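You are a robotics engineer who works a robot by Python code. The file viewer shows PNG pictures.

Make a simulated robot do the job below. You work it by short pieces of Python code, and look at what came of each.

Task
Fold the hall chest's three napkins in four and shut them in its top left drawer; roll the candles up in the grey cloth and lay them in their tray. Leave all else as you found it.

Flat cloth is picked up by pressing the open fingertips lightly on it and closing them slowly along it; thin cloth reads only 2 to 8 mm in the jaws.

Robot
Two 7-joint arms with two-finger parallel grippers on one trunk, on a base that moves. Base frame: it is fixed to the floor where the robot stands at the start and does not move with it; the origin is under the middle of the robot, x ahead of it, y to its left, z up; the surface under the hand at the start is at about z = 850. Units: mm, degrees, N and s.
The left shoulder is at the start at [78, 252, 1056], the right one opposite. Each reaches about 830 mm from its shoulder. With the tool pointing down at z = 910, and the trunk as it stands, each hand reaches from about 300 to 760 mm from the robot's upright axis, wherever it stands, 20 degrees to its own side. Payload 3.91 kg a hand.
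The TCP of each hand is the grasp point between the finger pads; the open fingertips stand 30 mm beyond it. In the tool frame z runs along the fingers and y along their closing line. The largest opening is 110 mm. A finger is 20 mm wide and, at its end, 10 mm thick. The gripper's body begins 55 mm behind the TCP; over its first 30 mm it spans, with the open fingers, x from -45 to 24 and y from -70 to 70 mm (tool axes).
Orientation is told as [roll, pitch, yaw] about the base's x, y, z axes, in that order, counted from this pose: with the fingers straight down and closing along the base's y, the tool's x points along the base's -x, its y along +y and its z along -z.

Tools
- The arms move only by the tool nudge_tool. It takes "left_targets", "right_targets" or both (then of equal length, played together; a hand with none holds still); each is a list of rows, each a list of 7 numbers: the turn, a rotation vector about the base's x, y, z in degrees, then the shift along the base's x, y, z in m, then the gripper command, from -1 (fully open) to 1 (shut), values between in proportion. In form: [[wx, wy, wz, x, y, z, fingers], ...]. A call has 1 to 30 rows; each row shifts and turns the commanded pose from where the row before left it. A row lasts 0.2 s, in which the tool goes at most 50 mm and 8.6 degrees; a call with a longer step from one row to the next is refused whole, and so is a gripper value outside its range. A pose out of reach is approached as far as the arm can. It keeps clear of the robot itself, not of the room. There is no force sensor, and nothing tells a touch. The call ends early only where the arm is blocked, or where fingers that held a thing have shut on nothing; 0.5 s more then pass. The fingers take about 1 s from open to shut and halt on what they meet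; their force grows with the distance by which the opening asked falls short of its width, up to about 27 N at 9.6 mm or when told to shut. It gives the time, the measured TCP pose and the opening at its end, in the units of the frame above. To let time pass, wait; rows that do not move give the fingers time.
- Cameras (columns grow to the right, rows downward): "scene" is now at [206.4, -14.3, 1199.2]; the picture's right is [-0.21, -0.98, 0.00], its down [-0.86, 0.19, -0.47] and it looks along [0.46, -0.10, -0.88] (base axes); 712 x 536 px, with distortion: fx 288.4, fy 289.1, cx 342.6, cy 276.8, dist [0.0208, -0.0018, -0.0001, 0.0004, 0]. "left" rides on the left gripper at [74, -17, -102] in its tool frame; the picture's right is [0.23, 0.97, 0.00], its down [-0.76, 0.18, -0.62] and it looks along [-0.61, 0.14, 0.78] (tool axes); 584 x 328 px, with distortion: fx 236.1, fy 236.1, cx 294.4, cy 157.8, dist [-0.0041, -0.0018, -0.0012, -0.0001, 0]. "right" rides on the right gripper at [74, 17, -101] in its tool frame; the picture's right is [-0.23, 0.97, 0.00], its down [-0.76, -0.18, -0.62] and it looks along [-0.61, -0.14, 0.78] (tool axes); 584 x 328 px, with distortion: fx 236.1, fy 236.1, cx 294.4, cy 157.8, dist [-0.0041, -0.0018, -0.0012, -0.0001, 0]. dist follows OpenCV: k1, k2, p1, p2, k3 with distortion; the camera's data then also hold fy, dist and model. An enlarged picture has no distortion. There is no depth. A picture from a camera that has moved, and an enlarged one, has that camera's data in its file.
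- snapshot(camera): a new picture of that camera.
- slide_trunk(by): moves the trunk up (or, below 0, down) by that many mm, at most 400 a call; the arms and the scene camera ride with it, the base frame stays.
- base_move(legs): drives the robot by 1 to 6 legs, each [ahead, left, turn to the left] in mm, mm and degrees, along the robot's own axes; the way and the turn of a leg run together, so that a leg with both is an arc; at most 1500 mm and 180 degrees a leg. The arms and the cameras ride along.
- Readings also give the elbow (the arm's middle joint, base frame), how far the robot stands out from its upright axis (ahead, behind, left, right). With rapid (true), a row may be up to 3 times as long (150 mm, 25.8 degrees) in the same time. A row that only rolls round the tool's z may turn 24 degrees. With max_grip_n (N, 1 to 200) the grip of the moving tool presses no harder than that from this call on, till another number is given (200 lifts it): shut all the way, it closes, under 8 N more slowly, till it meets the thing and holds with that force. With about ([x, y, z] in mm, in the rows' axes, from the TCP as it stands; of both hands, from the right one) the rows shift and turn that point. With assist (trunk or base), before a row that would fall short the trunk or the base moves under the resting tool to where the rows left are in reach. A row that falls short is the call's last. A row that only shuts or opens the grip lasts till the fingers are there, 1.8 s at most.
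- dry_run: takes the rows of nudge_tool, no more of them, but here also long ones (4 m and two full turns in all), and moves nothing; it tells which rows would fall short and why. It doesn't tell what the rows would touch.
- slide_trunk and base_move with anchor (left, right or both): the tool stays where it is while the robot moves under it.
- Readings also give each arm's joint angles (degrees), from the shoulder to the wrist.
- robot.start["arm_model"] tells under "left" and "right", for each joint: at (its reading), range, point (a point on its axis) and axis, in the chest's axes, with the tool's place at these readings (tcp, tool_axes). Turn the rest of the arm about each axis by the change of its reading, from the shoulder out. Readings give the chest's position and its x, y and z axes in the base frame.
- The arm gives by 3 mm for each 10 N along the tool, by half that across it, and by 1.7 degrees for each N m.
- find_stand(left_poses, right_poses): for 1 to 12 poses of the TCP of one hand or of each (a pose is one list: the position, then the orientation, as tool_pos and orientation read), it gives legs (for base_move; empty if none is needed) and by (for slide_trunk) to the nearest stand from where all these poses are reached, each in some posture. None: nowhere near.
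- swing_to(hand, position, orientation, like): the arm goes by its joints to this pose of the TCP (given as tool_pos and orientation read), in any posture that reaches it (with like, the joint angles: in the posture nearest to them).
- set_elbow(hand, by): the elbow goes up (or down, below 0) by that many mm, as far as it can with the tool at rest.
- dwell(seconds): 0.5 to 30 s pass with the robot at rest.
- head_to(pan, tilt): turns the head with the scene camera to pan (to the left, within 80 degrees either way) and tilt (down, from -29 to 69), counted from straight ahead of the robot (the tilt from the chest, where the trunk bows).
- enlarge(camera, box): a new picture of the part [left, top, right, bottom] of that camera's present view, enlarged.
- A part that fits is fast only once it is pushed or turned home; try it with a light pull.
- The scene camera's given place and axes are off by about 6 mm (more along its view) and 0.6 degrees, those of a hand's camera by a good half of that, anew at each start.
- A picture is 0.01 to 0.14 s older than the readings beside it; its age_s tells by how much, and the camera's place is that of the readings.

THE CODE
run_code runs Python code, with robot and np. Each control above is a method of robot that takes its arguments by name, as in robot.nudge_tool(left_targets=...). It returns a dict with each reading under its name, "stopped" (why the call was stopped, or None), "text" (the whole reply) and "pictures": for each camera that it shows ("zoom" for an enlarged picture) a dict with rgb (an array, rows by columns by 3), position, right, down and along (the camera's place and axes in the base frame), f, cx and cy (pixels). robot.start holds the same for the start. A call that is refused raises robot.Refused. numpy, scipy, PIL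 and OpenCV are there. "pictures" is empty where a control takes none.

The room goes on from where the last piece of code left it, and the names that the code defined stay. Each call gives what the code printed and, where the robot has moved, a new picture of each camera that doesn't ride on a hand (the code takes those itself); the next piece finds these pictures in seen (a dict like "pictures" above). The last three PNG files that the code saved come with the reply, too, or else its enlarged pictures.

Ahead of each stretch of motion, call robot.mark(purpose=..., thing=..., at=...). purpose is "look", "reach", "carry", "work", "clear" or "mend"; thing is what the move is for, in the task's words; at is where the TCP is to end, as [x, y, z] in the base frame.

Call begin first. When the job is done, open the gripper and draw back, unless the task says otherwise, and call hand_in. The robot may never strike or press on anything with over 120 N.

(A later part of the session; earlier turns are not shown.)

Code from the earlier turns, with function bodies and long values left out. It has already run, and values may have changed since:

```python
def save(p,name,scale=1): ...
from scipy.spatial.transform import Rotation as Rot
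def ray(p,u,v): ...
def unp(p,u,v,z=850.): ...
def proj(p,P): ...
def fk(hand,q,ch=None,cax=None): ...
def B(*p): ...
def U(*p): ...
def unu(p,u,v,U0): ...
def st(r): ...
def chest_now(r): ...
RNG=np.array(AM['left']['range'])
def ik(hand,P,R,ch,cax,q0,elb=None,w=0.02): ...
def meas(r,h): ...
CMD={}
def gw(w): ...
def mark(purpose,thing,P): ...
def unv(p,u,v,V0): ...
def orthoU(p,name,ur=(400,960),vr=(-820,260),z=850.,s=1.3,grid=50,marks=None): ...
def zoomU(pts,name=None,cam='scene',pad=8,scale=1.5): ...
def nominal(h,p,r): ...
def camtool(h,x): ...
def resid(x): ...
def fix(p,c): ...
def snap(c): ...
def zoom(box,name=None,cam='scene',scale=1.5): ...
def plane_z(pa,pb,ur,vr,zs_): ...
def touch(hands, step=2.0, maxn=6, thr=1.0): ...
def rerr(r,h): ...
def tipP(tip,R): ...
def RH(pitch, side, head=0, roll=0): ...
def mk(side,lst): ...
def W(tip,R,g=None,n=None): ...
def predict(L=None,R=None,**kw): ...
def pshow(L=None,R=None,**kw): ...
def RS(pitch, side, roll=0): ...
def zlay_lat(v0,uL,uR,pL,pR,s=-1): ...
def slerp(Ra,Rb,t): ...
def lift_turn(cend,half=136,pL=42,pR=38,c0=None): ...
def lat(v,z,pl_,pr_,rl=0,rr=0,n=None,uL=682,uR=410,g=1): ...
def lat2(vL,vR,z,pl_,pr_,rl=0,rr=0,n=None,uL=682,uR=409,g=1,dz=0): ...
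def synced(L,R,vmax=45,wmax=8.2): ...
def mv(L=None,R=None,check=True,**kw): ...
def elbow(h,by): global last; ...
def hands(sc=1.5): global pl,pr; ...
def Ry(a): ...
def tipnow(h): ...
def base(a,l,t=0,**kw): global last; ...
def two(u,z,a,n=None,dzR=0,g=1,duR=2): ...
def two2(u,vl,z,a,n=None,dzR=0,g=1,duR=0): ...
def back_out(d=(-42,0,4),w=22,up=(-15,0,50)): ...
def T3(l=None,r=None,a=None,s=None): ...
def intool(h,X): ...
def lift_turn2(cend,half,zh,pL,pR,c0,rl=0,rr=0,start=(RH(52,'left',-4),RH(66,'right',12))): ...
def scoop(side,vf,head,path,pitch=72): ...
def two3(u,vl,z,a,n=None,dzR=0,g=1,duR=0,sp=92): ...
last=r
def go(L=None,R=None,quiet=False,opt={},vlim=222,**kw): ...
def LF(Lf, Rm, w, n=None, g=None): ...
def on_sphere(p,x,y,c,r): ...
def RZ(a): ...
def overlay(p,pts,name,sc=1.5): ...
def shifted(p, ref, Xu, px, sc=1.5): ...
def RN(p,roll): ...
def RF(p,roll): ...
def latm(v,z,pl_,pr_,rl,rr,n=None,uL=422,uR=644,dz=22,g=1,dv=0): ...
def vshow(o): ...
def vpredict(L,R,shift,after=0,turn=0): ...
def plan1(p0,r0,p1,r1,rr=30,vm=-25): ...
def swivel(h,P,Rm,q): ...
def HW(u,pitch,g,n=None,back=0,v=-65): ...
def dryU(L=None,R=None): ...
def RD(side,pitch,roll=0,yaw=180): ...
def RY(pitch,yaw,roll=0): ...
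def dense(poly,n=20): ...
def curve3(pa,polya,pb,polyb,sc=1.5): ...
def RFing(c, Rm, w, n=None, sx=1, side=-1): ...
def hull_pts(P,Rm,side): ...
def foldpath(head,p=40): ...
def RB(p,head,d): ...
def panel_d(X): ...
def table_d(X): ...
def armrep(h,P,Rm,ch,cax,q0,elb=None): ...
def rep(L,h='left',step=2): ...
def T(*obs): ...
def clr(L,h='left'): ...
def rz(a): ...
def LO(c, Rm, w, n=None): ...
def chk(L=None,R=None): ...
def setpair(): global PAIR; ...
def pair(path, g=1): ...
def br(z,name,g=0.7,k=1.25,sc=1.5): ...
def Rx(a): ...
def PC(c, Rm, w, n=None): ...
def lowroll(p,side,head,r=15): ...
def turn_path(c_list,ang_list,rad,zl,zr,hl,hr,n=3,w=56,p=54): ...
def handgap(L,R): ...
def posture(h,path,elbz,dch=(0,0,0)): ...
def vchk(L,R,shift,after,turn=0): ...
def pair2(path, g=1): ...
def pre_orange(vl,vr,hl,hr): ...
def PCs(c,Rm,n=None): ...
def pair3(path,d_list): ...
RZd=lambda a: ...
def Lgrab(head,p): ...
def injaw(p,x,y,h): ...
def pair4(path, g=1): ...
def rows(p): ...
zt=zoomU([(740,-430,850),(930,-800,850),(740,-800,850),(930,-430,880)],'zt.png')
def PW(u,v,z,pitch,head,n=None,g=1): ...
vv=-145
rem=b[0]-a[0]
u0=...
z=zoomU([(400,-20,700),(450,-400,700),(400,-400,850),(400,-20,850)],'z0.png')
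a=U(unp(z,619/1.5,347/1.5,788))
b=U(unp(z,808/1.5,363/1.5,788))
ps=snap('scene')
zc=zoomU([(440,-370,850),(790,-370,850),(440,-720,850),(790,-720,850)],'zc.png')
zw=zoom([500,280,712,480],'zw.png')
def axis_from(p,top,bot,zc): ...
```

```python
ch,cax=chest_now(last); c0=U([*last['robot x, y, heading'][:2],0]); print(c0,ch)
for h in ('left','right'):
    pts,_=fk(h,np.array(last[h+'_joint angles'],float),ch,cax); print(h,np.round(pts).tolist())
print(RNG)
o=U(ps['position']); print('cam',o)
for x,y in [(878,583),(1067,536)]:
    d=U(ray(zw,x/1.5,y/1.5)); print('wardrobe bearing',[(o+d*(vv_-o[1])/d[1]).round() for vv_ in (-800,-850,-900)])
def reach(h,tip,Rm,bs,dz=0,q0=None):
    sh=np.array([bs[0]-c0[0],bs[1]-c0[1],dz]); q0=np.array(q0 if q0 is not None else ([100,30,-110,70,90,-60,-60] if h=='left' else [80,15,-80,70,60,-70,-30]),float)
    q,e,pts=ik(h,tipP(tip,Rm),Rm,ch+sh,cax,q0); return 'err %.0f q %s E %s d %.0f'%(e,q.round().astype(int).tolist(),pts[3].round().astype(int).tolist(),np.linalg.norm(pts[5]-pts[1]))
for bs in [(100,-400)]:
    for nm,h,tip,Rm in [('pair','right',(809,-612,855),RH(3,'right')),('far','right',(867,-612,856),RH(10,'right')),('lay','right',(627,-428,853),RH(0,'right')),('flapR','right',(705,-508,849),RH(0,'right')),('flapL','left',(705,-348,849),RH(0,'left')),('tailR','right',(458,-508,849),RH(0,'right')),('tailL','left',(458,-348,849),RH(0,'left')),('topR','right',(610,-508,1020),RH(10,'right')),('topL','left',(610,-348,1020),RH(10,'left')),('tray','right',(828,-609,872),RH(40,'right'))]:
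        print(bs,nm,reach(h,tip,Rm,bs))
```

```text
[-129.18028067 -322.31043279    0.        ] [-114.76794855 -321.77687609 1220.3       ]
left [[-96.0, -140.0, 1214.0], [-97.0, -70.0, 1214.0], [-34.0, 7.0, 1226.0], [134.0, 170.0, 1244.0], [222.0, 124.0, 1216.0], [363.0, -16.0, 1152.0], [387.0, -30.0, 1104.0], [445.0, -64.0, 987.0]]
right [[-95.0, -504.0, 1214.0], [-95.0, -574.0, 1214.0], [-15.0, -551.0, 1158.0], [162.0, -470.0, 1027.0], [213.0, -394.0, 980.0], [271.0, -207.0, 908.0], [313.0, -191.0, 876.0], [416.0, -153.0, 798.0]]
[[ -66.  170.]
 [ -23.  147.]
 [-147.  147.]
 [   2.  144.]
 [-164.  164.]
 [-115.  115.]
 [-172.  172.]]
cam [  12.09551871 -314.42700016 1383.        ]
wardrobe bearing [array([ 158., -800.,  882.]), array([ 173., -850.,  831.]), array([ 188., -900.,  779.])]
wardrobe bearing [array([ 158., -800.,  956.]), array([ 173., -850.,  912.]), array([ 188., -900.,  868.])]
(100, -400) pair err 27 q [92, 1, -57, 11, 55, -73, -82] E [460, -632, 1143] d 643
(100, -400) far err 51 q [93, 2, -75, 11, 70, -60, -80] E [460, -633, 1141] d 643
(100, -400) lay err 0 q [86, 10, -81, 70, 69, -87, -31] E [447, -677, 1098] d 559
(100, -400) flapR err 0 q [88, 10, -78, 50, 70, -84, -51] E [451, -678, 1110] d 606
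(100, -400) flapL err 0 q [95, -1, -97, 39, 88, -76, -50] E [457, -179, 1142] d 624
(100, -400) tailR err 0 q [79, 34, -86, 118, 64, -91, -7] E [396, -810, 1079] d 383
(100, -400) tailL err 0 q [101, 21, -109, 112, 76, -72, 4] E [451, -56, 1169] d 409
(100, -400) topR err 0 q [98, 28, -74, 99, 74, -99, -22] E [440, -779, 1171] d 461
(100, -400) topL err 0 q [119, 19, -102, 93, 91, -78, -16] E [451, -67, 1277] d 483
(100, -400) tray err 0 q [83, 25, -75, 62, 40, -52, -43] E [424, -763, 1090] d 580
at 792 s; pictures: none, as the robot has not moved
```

```python
pl=snap('left'); zk=zoom([0,40,220,328],'zk.png','left',scale=1.5)
print(zk['rgb'].shape)
print(robot.find_stand(right_poses=[[*map(float,B(tipP((809,-612,855),RH(3,'right')))),0,-3,84.7],[*map(float,B(tipP((867,-612,856),RH(10,'right')))),0,0,84.7]])['text'])
```

```text
(327, 584, 3)
legs: [[225.0, -150.0, 0.0], [0.0, 0.0, 60.0]]
by: -100.0
at 792 s; pictures: scene, zk.png
```

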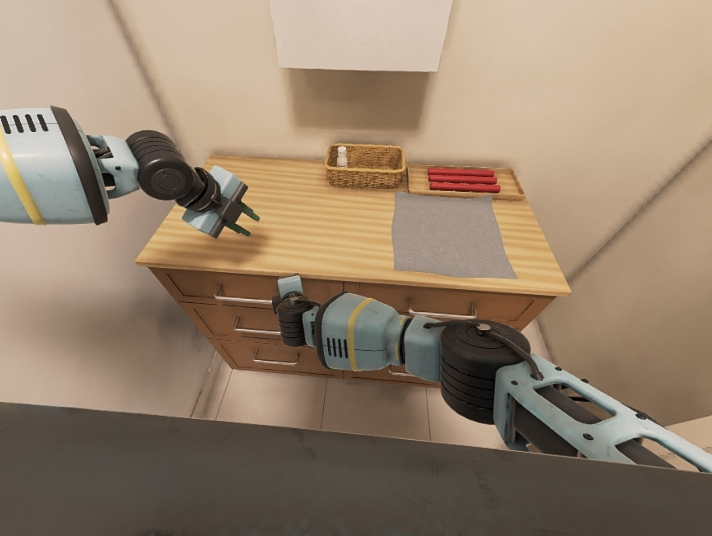

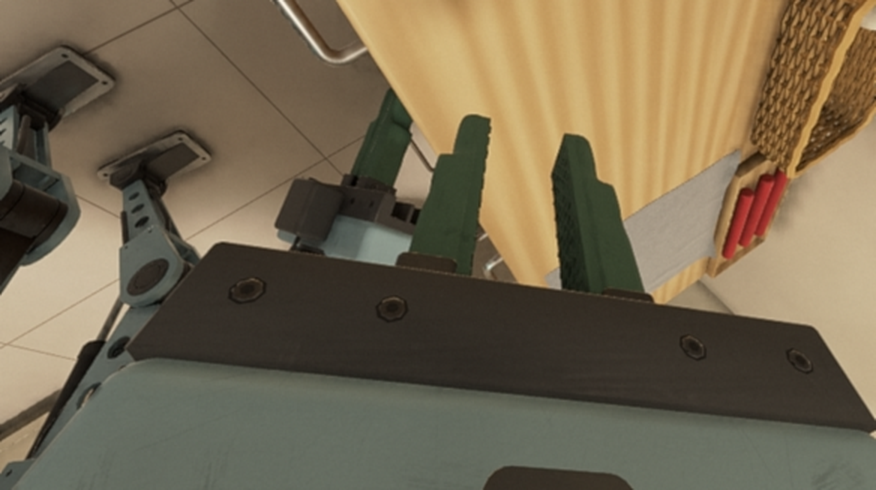

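```python
for nm,x,y in [('Rfoot toe1',181,130),('Rfoot toe2',212,157),('Rfoot heel',97,172),('Lfoot toe1',65,46),('Lfoot toe2',115,82)]:
    print(nm,(U(unp(zk,x/1.5,y/1.5,10))-c0).round())
vf=U(unp(zk,195/1.5,143/1.5,10))[1]
for nm,x,y in [('knee centre',148,278),('knee front',190,280)]:
    print(nm,[(unv(zk,x/1.5,y/1.5,vf+dv)-c0).round() for dv in (0,45)])
vl_=U(unp(zk,90/1.5,64/1.5,10))[1]
print('L knee front',[(unv(zk,78/1.5,215/1.5,vl_+dv)-c0).round() for dv in (0,-45)])
```

```text
Rfoot toe1 [ 94. -88.  10.]
Rfoot toe2 [  88. -179.   10.]
Rfoot heel [-100.  -84.   10.]
Lfoot toe1 [ 85. 140.  10.]
Lfoot toe2 [88. 54. 10.]
knee centre [array([   6., -129.,  383.]), array([ 57., -84., 447.])]
knee front [array([  87., -129.,  448.]), array([131., -84., 505.])]
L knee front [array([163.,  99., 527.]), array([ 94.,  54., 433.])]
at 792 s; pictures: none, as the robot has not moved
```

```python
for bs in [(155,-400),(155,-440)]:
    for nm,h,tip,Rm in [('pair','right',(809,-612,855),RH(3,'right')),('far','right',(867,-612,856),RH(12,'right')),('lay','right',(627,-470,853),RH(0,'right')),('flapR','right',(715,-550,849),RH(0,'right')),('flapL','left',(715,-390,849),RH(0,'left')),('tailR','right',(462,-550,849),RH(0,'right')),('tailL','left',(462,-390,849),RH(0,'left')),('topR','right',(610,-550,1020),RH(10,'right')),('topL','left',(610,-390,1020),RH(10,'left')),('tray','right',(828,-609,872),RH(40,'right')),('trayL','left',(828,-545,872),RH(40,'left')),('flapL0','left',(735,-458,849),RH(0,'left'))]:
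        print(bs,nm,reach(h,tip,Rm,bs))
```

```text
(155, -400) pair err 0 q [90, 14, -75, 38, 70, -80, -67] E [507, -703, 1122] d 625
(155, -400) far err 5 q [91, 1, -54, 11, 51, -68, -81] E [515, -631, 1140] d 643
(155, -400) lay err 0 q [84, 21, -82, 90, 68, -89, -22] E [485, -744, 1090] d 494
(155, -400) flapR err 0 q [86, 24, -81, 72, 72, -85, -42] E [488, -756, 1106] d 555
(155, -400) flapL err 0 q [96, 1, -99, 54, 86, -76, -37] E [514, -169, 1145] d 599
(155, -400) tailR err 0 q [77, 43, -88, 130, 61, -90, -3] E [419, -855, 1082] d 325
(155, -400) tailL err 0 q [98, 13, -108, 115, 73, -76, 15] E [512, -97, 1151] d 394
(155, -400) topR err 0 q [97, 38, -73, 115, 77, -100, -17] E [467, -833, 1171] d 396
(155, -400) topL err 0 q [117, 15, -97, 101, 88, -83, -4] E [512, -89, 1266] d 455
(155, -400) tray err 0 q [82, 34, -80, 80, 36, -57, -31] E [458, -810, 1094] d 528
(155, -400) trayL err 26 q [87, -20, -90, 33, 36, -54, -20] E [473, -288, 1112] d 631
(155, -400) flapL0 err 3 q [92, -20, -90, 19, 81, -78, -51] E [480, -288, 1136] d 641
(155, -440) pair err 0 q [90, 9, -75, 35, 70, -80, -65] E [510, -714, 1124] d 629
(155, -440) far err 7 q [93, -2, -73, 11, 67, -66, -77] E [513, -651, 1140] d 643
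(155, -440) lay err 0 q [84, 15, -82, 86, 67, -89, -21] E [493, -748, 1087] d 510
(155, -440) flapR err 0 q [88, 18, -83, 68, 73, -84, -40] E [498, -766, 1111] d 563
(155, -440) flapL err 0 q [96, 8, -98, 60, 84, -76, -37] E [514, -168, 1144] d 584
(155, -440) tailR err 0 q [76, 35, -87, 127, 61, -93, 1] E [439, -858, 1067] d 340
(155, -440) tailL err 0 q [97, 21, -108, 120, 71, -76, 13] E [502, -95, 1151] d 371
(155, -440) topR err 0 q [97, 31, -74, 112, 76, -101, -13] E [486, -839, 1171] d 408
(155, -440) topL err 0 q [120, 21, -100, 106, 90, -80, -6] E [502, -92, 1278] d 435
(155, -440) tray err 0 q [83, 29, -82, 79, 35, -59, -28] E [471, -824, 1092] d 533
(155, -440) trayL err 3 q [88, -20, -90, 29, 38, -55, -24] E [474, -328, 1114] d 634
(155, -440) flapL0 err 0 q [97, -9, -105, 36, 95, -74, -45] E [505, -268, 1150] d 628
at 792 s; pictures: none, as the robot has not moved
```

```python
SH=np.array([155-c0[0],-470-c0[1],0]); print(SH)
def RS(side,lean=0,pitch=0,head=0):
    # closing line along u; lean>0: body leans to the hand's own side
    s=-1 if side=='left' else 1
    return Rot.from_euler('z',head,degrees=True).as_matrix()@Rot.from_euler('y',-pitch,degrees=True).as_matrix()@Rot.from_euler('x',s*lean,degrees=True).as_matrix()@RH(0,side)
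print(RS('left',30)[:,2],RS('right',10)[:,2],RS('right',0,10)[:,2])
RLw=RS('left',30); RRw=RS('right',0,4)
tl=np.array([620,-345,930])-SH; tr=np.array([785,-612,925])-SH
L=[W((450,-72,960),slerp(CMD['left']['R'],RLw,0.1),gw(30),3),W((410,-110,955),slerp(CMD['left']['R'],RLw,0.4),gw(45),3),W((365,-165,942),slerp(CMD['left']['R'],RLw,0.75),gw(60),3),W(tl,RLw,gw(72),3)]
R=[PW(385,-168,800,52,20,3),PW(385,-285,885,36,14,3,gw(12)),PW(440,-385,925,18,6,3,gw(25)),W(tr,RRw,gw(31),3)]
PANEL_OLD=panel_d
def panel_d(X):
    X=np.atleast_2d(X); lo=np.array([400,-789,0.]); hi=np.array([930,232,770.])
    return np.linalg.norm(np.maximum(0,np.maximum(lo-X,X-hi)),axis=1)
chk(L,R); print(handgap(L,R)); print(dryU(L,R))
```

```text
[ 284.18028067 -147.68956721    0.        ]
[ 0.        -0.5       -0.8660254] [ 0.          0.17364818 -0.98480775] [ 0.17364818  0.         -0.98480775]
left err 0.0 fore-panel 377 wrist-table/panel [241. 310.] hull panel 222.0 table 144.0 low v None | elbow v 145.0 171.0 end [ 159.  145. 1221.] q2 45.0 q4 104.0 q6 -49.0 -44.0 q7 -69.0 -42.0
right err 0.0 fore-panel 225 wrist-table/panel [130. 151.] hull panel 71.0 table 49.0 low v None | elbow v -658.0 -487.0 end [ 227. -633. 1144.] q2 -10.0 q4 99.0 q6 -89.0 -53.0 q7 -52.0 -4.0
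[108. 117. 127. 122. 126. 136. 147. 142. 147. 164. 189. 216. 247.]
every row is in reach
at 792 s; pictures: scene
```

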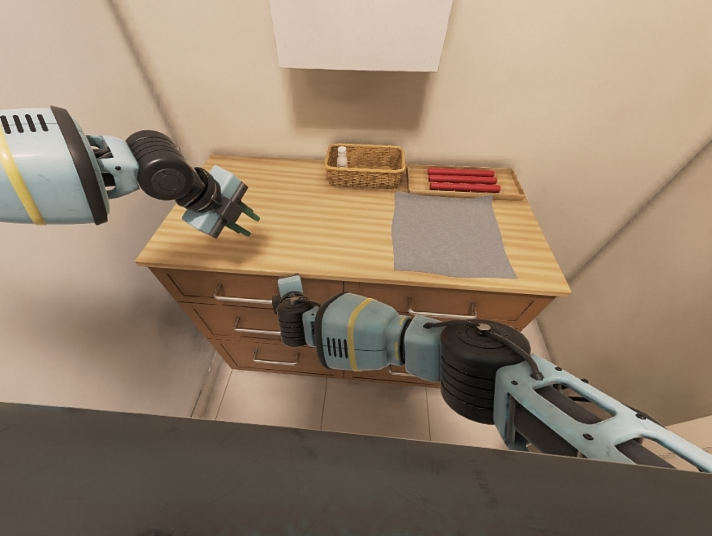

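```python
mark('clear','top left drawer',tr)
r=mv(L,R,vlim=230)
mark('reach','candles',(785,-612,925))
base(SH[0],SH[1]); st(last)
hands()
z=zoomU([(600,-370,850),(920,-400,850),(600,-790,850),(920,-790,870)],'z0.png')
```

```text
left t 795.3 at [ 335.9 -184.3  956.2] err [ 0.  -2.   0.2] rot err [ 0.2 -0.1 -0.2] w 72.1 elbow [ 162.  145. 1222.] q [ 112.   44. -112.  104.  109.  -47.  -42.]
right t 795.3 at [ 500.5 -464.6  955.6] err [ 1.7 -0.2  0.7] rot err [0.3 0.1 0.3] w 29.4 elbow [ 229. -635. 1145.] q [ 94.  16. -75.  56.  71. -88. -52.]
base None [ 152.7 -465.1    0. ] -5.0 tips [ 621.2 -342.9  930.3] [ 789.1 -608.4  925.4] w 72.1 29.4
stopped None; time_s 797.8; robot x, y, heading [109.1, -477.2, -5.0]; stands out [680.0, 280.0, 540.0, 390.0]; chest position [129.8, -481.4, 1219.9]; chest axes [[0.9508, -0.0801, -0.2993], [0.084, 0.9965, 0.0003], [0.2982, -0.0254, 0.9542]]; trunk travel left (down, up) [-469.0, 45.0]; head pan, tilt [5.0, 51.9]; 
left uvz [ 621.2 -327.8  956.2] ori [0.0, -30.2, -95.3] w 72.1 elbow [ 445.    1. 1221.] q [111.3, 44.7, -111.5, 104.2, 109.0, -46.6, -42.2]
right uvz [ 787.  -608.5  955.3] ori [-4.1, -0.2, 85.2] w 29.4 elbow [ 516. -780. 1145.] q [94.0, 15.9, -75.4, 56.3, 70.8, -88.3, -51.6]
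at 798 s; pictures: scene, l0.png, r0.png, z0.png
```

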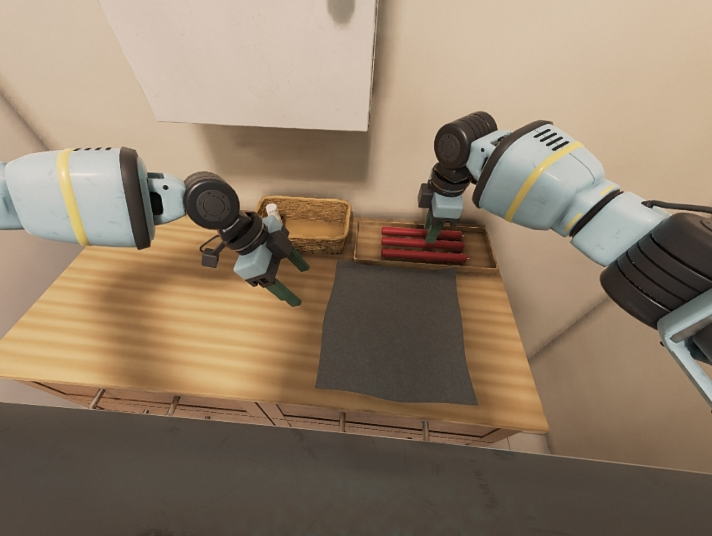

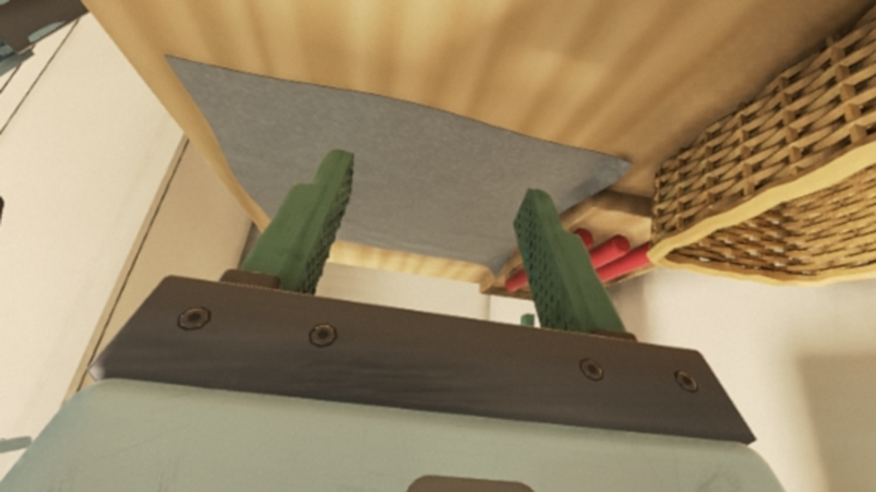

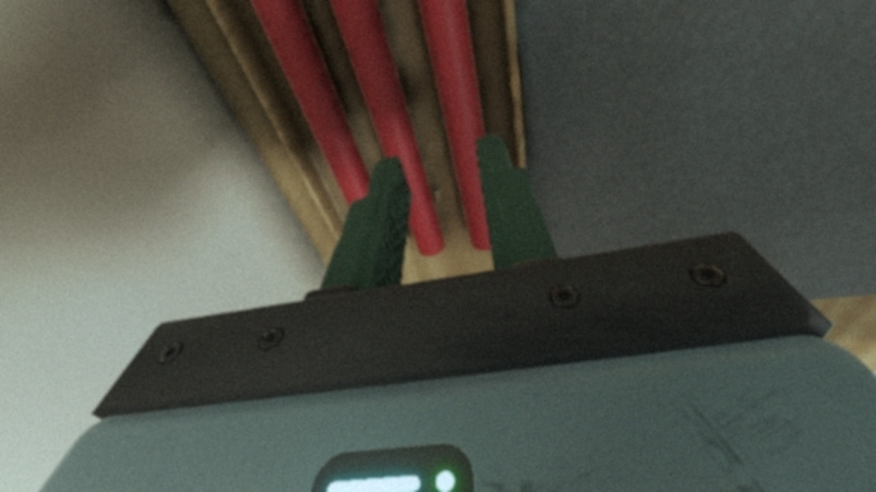

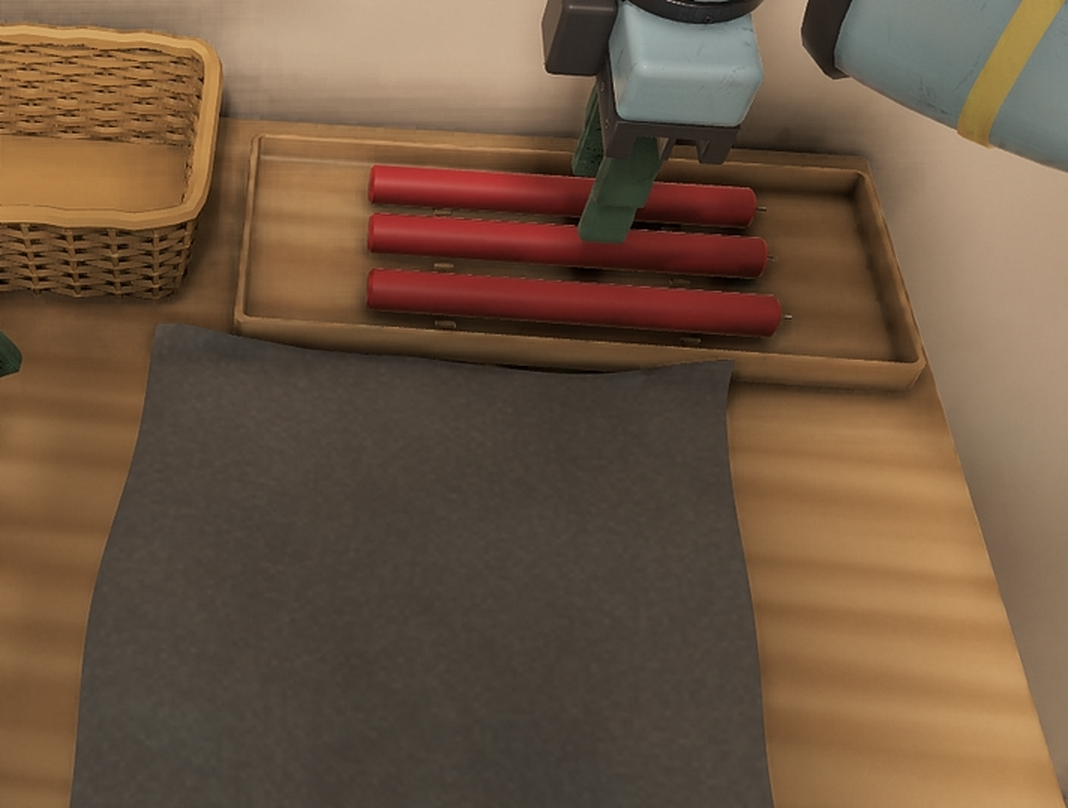

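```python
zr=zoom([150,0,400,180],'zr.png','right')
z1=zoomU([(760,-500,850),(890,-620,870),(760,-620,850),(890,-500,870)],'z1.png',pad=4)
zl=zoom([340,80,460,200],'zl.png','left')
```

```text
at 798 s; pictures: zr.png, z1.png, zl.png
```

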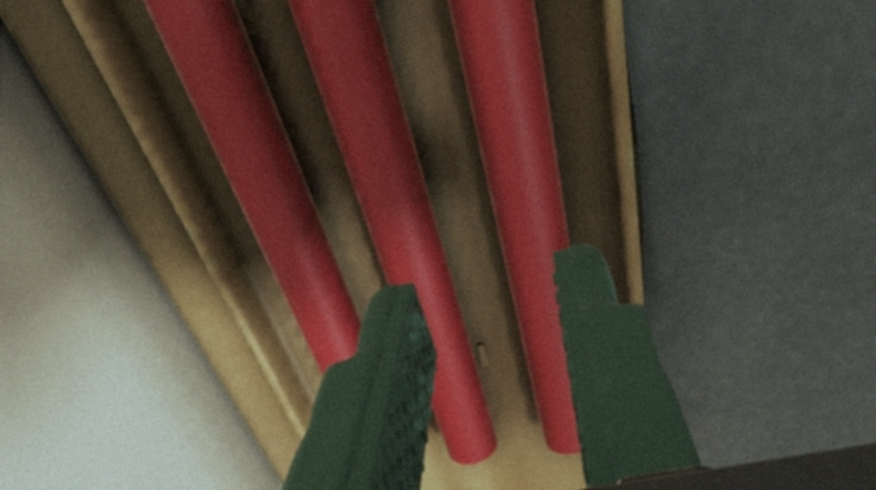

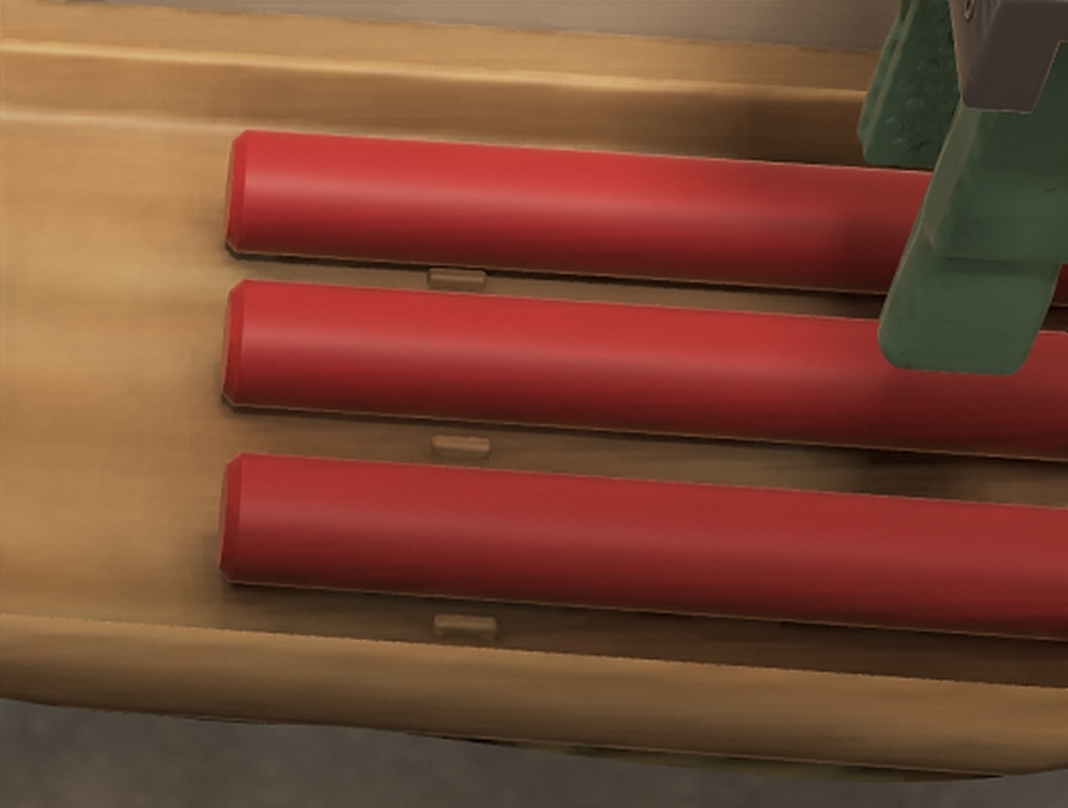

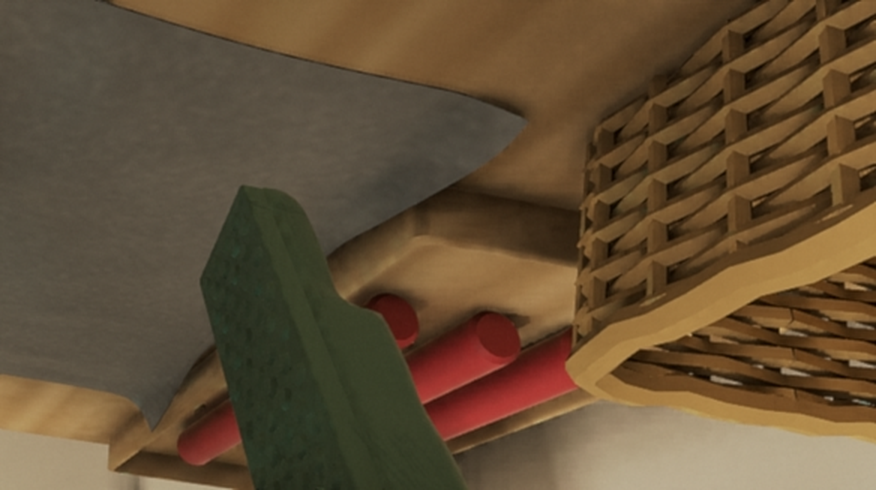

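```python
def cyl(p,e1,e2,zc=None,r=None):
    a=U(ray(p,e1[0]/1.5,e1[1]/1.5)); b=U(ray(p,e2[0]/1.5,e2[1]/1.5)); o=U(p['position'])
    a2=a[[0,2]]/np.linalg.norm(a[[0,2]]); b2=b[[0,2]]/np.linalg.norm(b[[0,2]]); m=a2+b2; m/=np.linalg.norm(m); h=np.sin(np.arccos(a2@b2)/2)
    t=(zc-o[2])/m[1] if zc else r/h
    mm=a/np.linalg.norm(a)+b/np.linalg.norm(b); vv_=o[1]+mm[1]*t/np.linalg.norm(mm[[0,2]])
    return np.round([o[0]+m[0]*t,vv_,o[2]+m[1]*t,2*t*h],1)
for nm,e1,e2 in [('near top',(449,0),(533,0)),('near mid',(494,210),(564,210)),('mid top',(289,0),(374,0)),('mid mid',(367,230),(437,230)),('far top',(145,0),(232,0)),('far mid',(262,240),(327,240))]:
    print(nm,cyl(zr,e1,e2,863))
print('rim near',[U(unp(zr,x/1.5,y/1.5,869)).round(1) for x,y in [(604,0),(622,0),(626,280),(642,280)]])
print('rim far',[U(unp(zr,x/1.5,y/1.5,869)).round(1) for x,y in [(78,0),(62,0),(305,430)]])
print('left end', T((zr,471,450),(z1,230,343)), T((zr,471,450),(zl,496,337)), T((z1,230,343),(zl,496,337)))
for nm,e1,e2 in [('near',(600,474),(595,606)),('mid',(600,302),(595,428)),('far',(600,151),(595,275))]: print(nm,cyl(z1,e1,e2,863))
for nm,l,r_ in [('near',(371,289),(778,316)),('mid',(371,233),(764,258)),('far',(372,184),(754,208))]:
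    print(nm,U(unp(z,l[0]/1.5,l[1]/1.5,863)).round(1),U(unp(z,r_[0]/1.5,r_[1]/1.5,863)).round(1))
print('tips in scene', proj(z,B(tipnow('right')[None]))*1.5)
zc=zoomU([(440,-370,850),(790,-370,850),(440,-720,850),(790,-720,850)],'zc.png')
orthoU(zc,'oc.png',ur=(420,800),vr=(-740,-360),z=849.5,s=2.4,grid=50)
```

```text
near top [ 782.5 -659.   863.    20.2]
near mid [ 782.8 -605.6  863.    20.3]
mid top [ 821.7 -667.4  863.    20.3]
mid mid [ 822.4 -606.8  863.    20.6]
far top [ 857.9 -675.2  863.    20. ]
far mid [ 857.3 -610.   863.    18.7]
rim near [array([ 755.7, -654. ,  869. ]), array([ 751.6, -653.1,  869. ]), array([ 756.9, -580.8,  869. ]), array([ 752.2, -580. ,  869. ])]
rim far [array([ 883.1, -681.2,  869. ]), array([ 887.2, -682.1,  869. ]), array([ 882.3, -539.5,  869. ])]
left end (array([ 826.3, -510. ,  861.5]), array([3.5, 3.5])) (array([ 828.4, -507.1,  857.8]), array([4.1, 4.1])) (array([ 833.9, -508.8,  858.4]), array([0., 0.]))
near [ 789.8 -568.2  863.    21.3]
mid [ 829.8 -569.8  863.    20.9]
far [ 866.9 -571.3  863.    21.2]
near [ 789.2 -509.6  863. ] [ 790.  -711.9  863. ]
mid [ 829.2 -509.1  863. ] [ 830.2 -711.5  863. ]
far [ 866.7 -509.2  863. ] [ 867.3 -712.1  863. ]
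tips in scene [[597.35065034 212.834642  ]]
at 798 s; pictures: zc.png, oc.png
```

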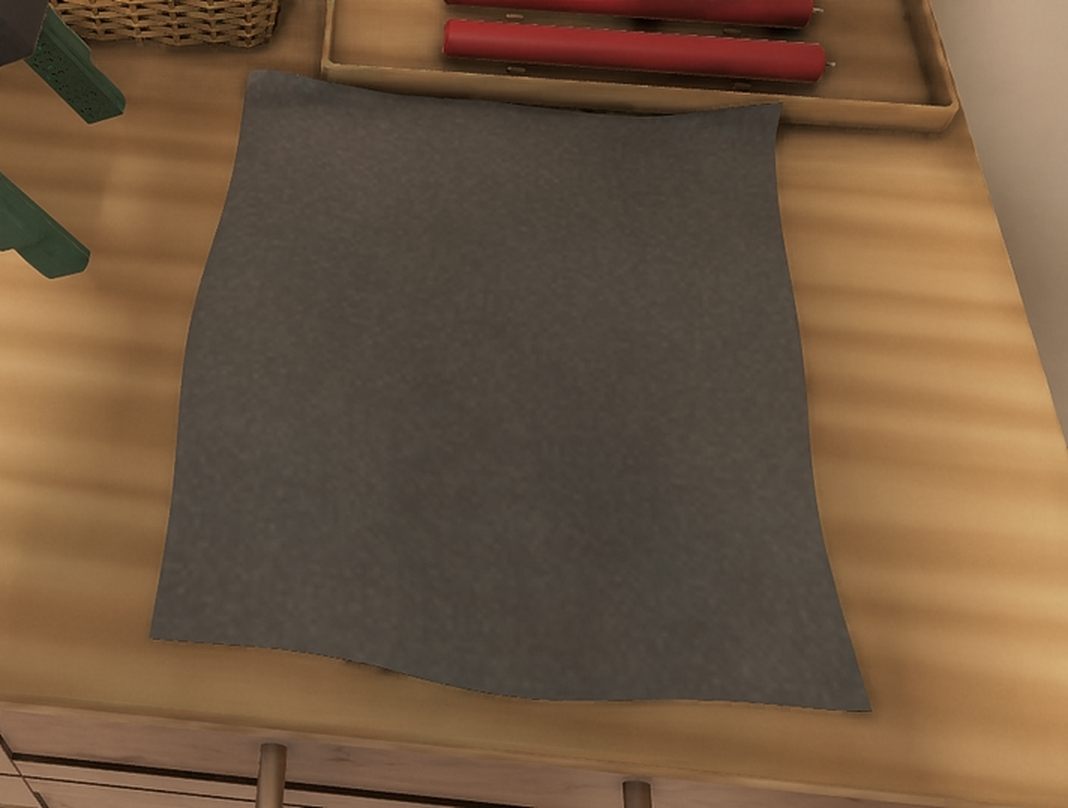

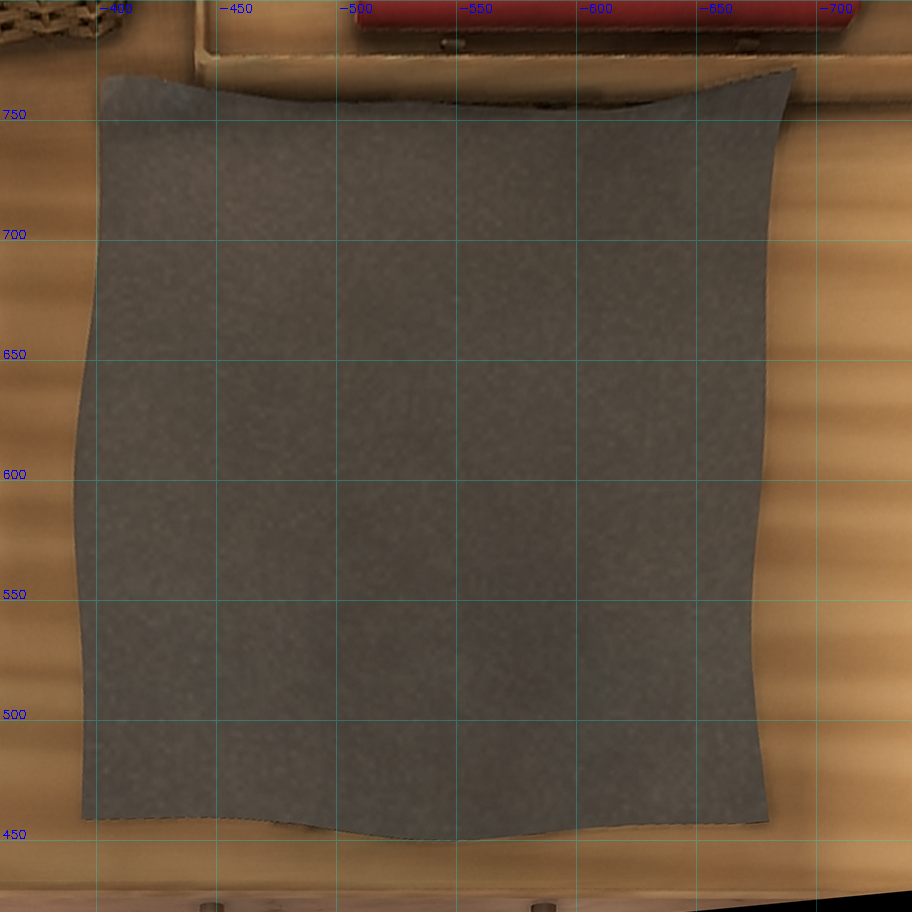

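```python
RC=RS('right',0,2)
R=[W((783.3,-611,888),RC,gw(26),3)]
mark('reach','candles',(783.3,-611,885))
r=mv(None,R)
pr=snap('right'); zr=zoom([200,0,400,160],'zr.png','right')
print(U(ray(zr,100,100)))
```

```text
right t 799.0 at [ 781.9 -610.7  918. ] err [-0.4  0.3  0. ] rot err [-0.  -0.1  0. ] w 25.5 elbow [ 512. -773. 1128.] q [ 91.  15. -76.  53.  70. -86. -53.]
[ 0.40687878  0.15146714 -0.90083704]
at 799 s; pictures: scene, zr.png
```

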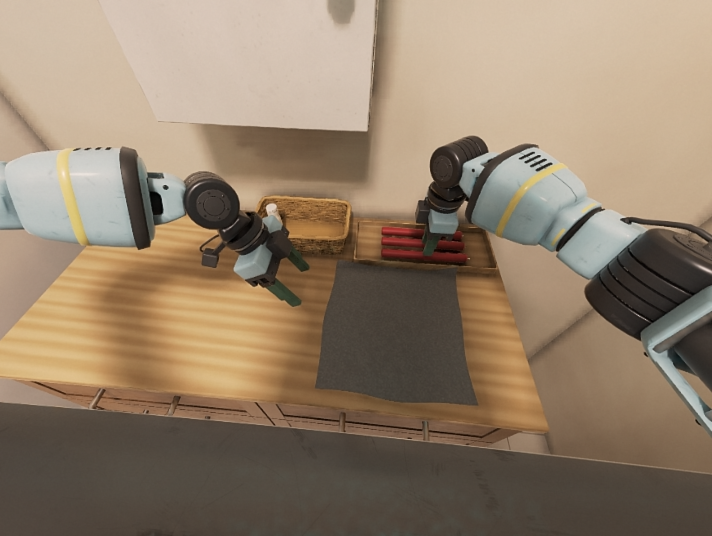

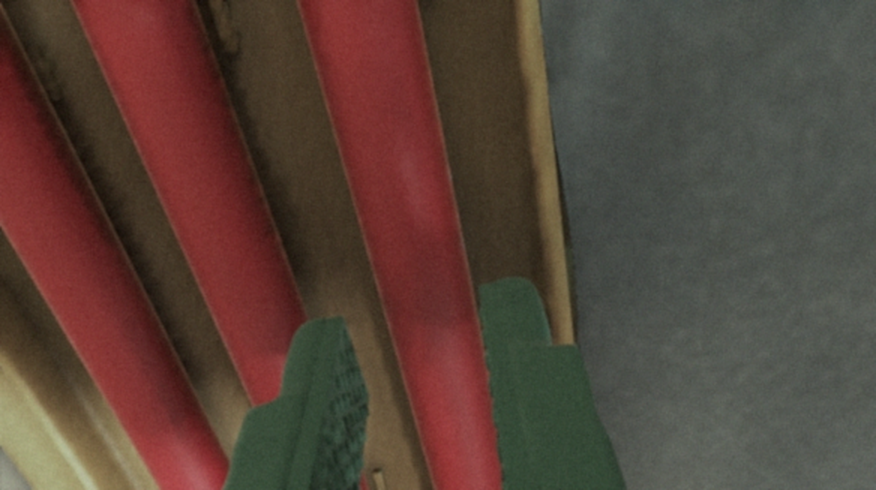

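```python
for nm,e1,e2 in [('near top',(298,0),(418,0)),('near mid',(365,250),(463,236)),('mid',(160,200),(245,150))]:
    print(nm,cyl(zr,e1,e2,863),cyl(zr,e1,e2,860))
print('pads',U(unp(zr,480/1.5,287/1.5,888)).round(1),U(unp(zr,343/1.5,320/1.5,889)).round(1))
print('rim',U(unp(zr,531/1.5,170/1.5,869)).round(1))
```

```text
near top [ 782.  -667.3  863.    20.5] [ 782.4 -667.1  860.    20.9]
near mid [ 782.5 -622.8  863.    21. ] [ 782.9 -621.7  860.    21.4]
mid [ 821.6 -645.5  863.    19.8] [ 822.8 -644.9  860.    20.2]
pads [ 768.9 -621.2  888. ] [ 795.6 -620.4  889. ]
rim [ 756.3 -634.1  869. ]
at 799 s; pictures: none, as the robot has not moved
```

```python
r=mv(None,[W((783,-611,862),RC,gw(26),2),W((783,-611,855),RC,gw(26),2)])
if abs(meas(r,'right')[0][2]-CMD['right']['P'][2])<1.5:
    r=go(None,[(None,None,1,1)],opt={'max_grip_n':10})
pr=snap('right'); save(pr,'r0.png',1.5)
```

```text
right t 800.4 at [ 782.3 -611.1  885. ] err [ 0.3 -0.1  0. ] rot err [-0.  -0.1  0. ] w 25.5 elbow [ 510. -764. 1113.] q [ 88.  13. -76.  49.  69. -83. -55.]
right t 801.7 at [ 782.2 -611.   885. ] err [0.2 0.  0. ] rot err [-0.  -0.1  0. ] w 20.3 elbow [ 510. -764. 1113.] q [ 88.  13. -76.  49.  69. -83. -55.]
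at 802 s; pictures: scene, r0.png
```

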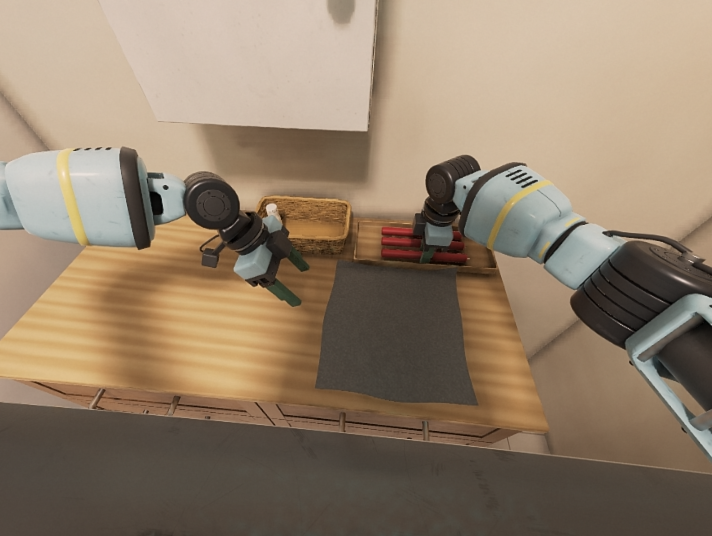

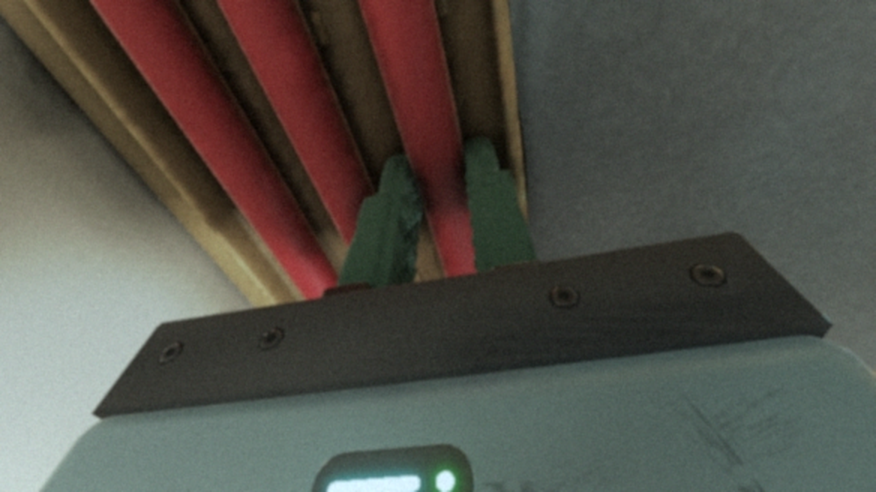

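```python
RC0=RS('right',0,0)
R=[W((782,-610,885),RC,1,2),W((750,-592,900),RC,1,2),W((680,-552,888),RC0,1,3),W((652,-539,865),RC0,1,2),W((652,-539,855),RC0,1,2)]
chk(None,R)
mark('carry','candles',(652,-539,883))
r=mv(None,R)
touch(['right'],1.2,4,thr=0.4)
hands()
z=zoomU([(560,-390,850),(760,-390,850),(560,-700,850),(760,-700,870)],'z0.png')
```

```text
right err 0.0 fore-panel 306 wrist-table/panel [171. 250.] hull panel 170.0 table 91.0 low v None | elbow v -803.0 -768.0 end [ 491. -802. 1083.] q2 14.0 q4 86.0 q6 -93.0 -85.0 q7 -54.0 -26.0
right t 804.4 at [ 651.5 -538.5  885.4] err [-0.5  0.5  0.4] rot err [-0.2 -0.2 -0.1] w 20.3 elbow [ 491. -802. 1083.] q [ 82.  20. -78.  86.  66. -91. -26.]
right cmd 883.8 z 884.1 lag -0.1
right cmd 882.6 z 882.8 lag -0.2
right cmd 881.4 z 882.1 lag 0.3
right cmd 880.2 z 880.6 lag 0.0
at 807 s; pictures: scene, l0.png, r0.png, z0.png
```

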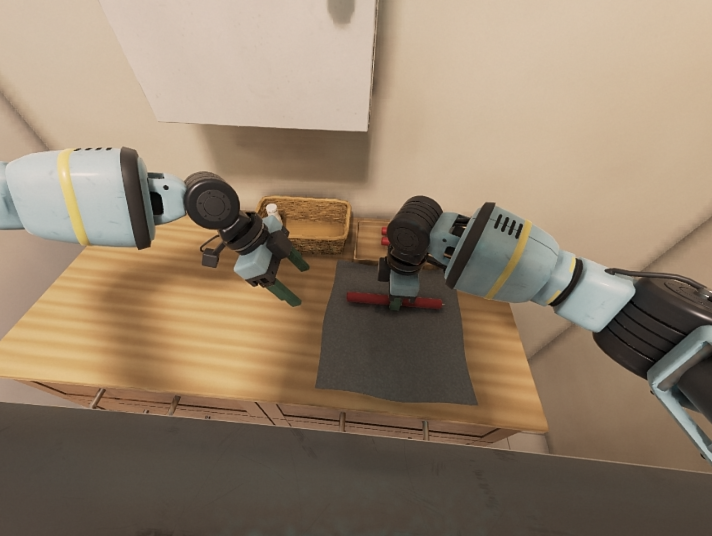

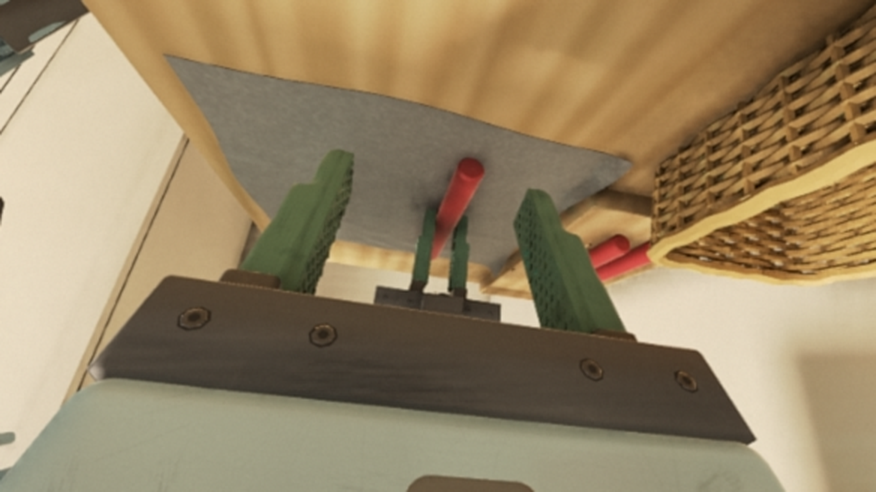

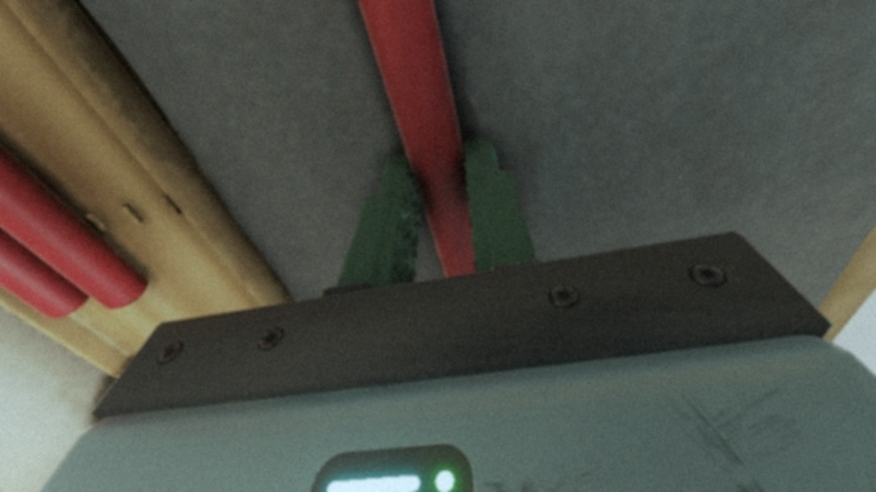

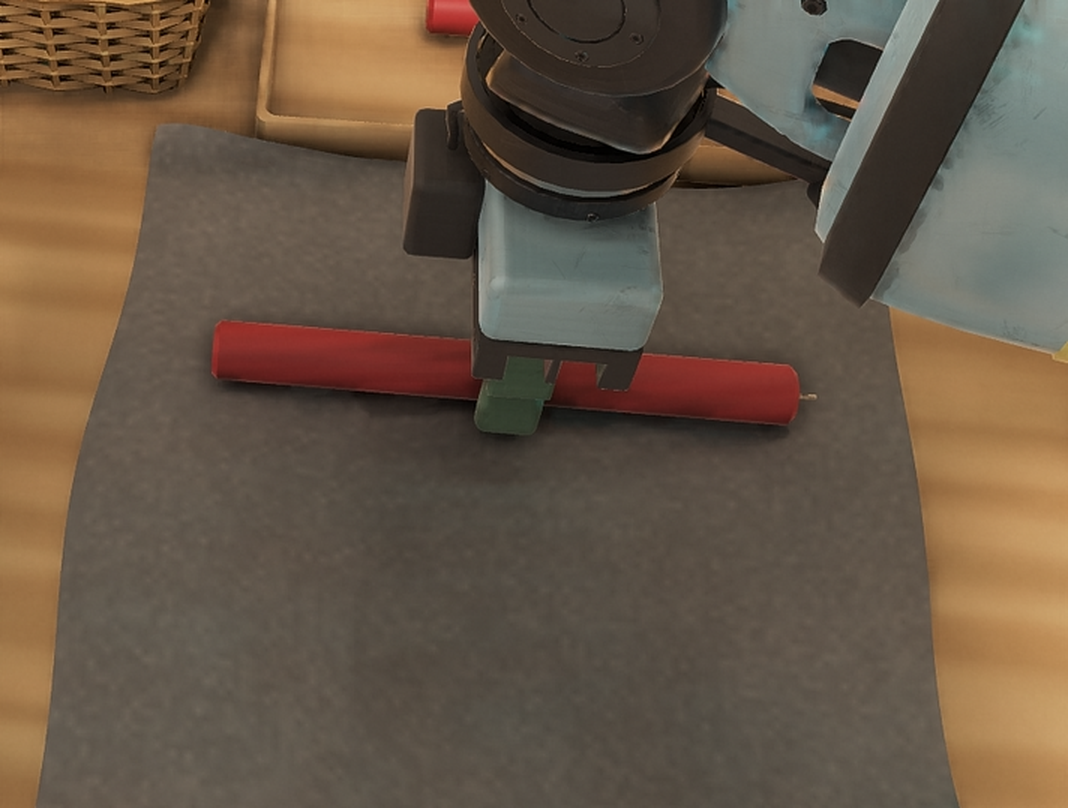

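```python
zl=zoom([265,90,345,200],'zl.png','left')
print(T((pl,472,168),(z,216,350)))
touch(['right'],1.3,4,thr=0.5)
zl2=zoom([265,90,345,200],'zl2.png','left')
```

```text
(array([ 656.3, -435.1,  855.9]), array([0.6, 0.6]))
right cmd 878.9 z 880.6 lag 1.3
at 808 s; pictures: scene, zl.png, zl2.png
```

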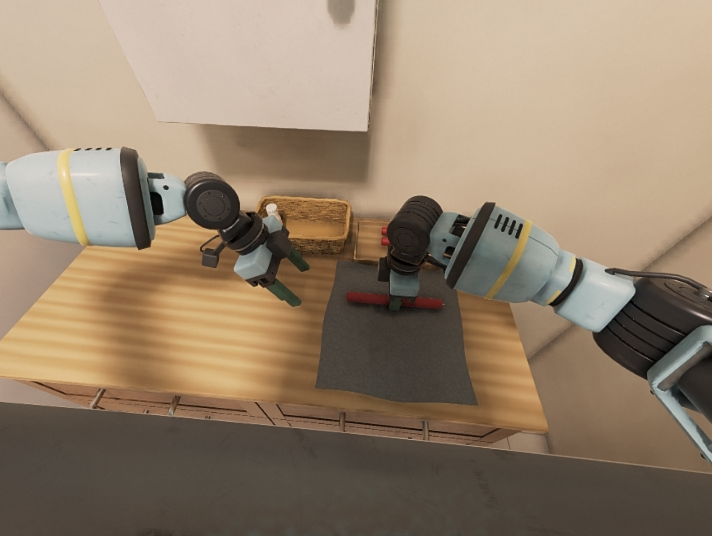

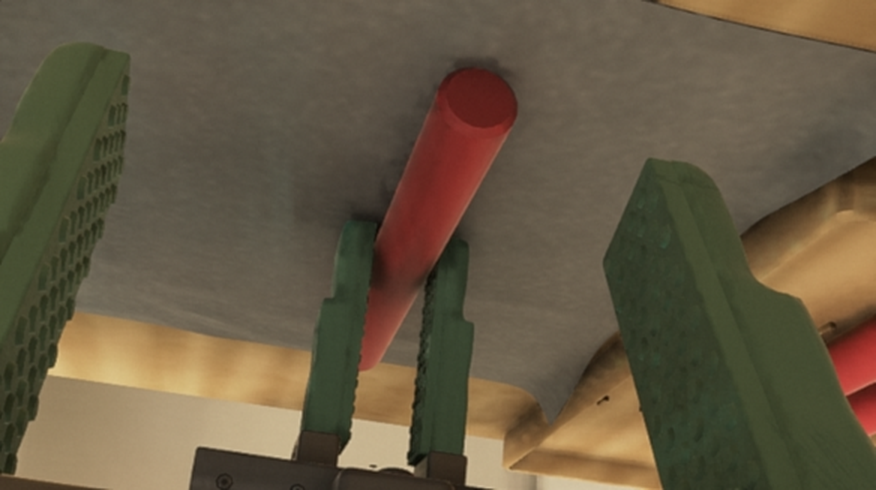

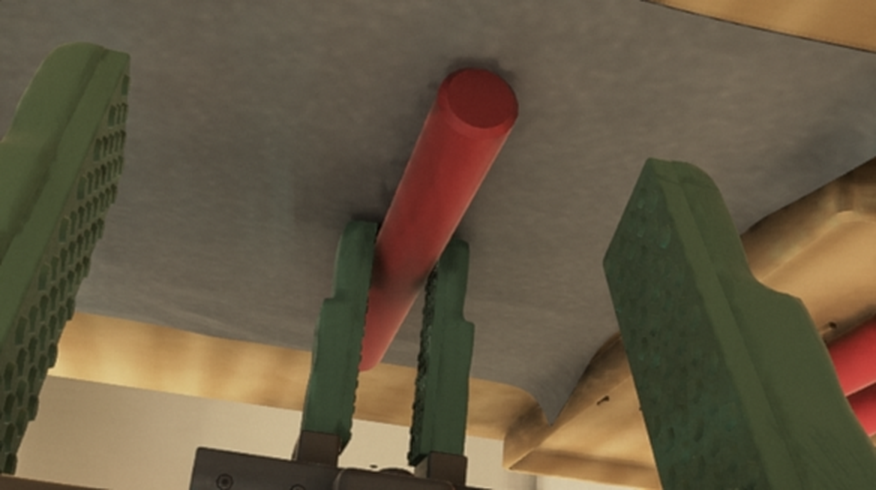

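```python
mark('clear','candles',(652,-539,930))
r=go(None,[(np.array([652,-539,880.4]),None,1,1),(None,None,gw(26),3)])
zl=zoom([265,90,345,200],'zl.png','left')
r=mv(None,[W((652,-539,866),RC0,gw(26),2)])
zl2=zoom([265,90,345,200],'zl2.png','left')
```

```text
right t 808.8 at [ 652.1 -539.   880.8] err [0.1 0.  0.4] rot err [-0.2 -0.1 -0.1] w 26.2 elbow [ 492. -802. 1085.] q [ 83.  20. -80.  85.  67. -90. -26.]
right t 809.6 at [ 651.7 -539.5  896.3] err [-0.3 -0.5  0.3] rot err [-0.2 -0.1 -0.2] w 26.2 elbow [ 494. -804. 1091.] q [ 84.  20. -79.  87.  68. -91. -25.]
at 810 s; pictures: scene, zl.png, zl2.png
```

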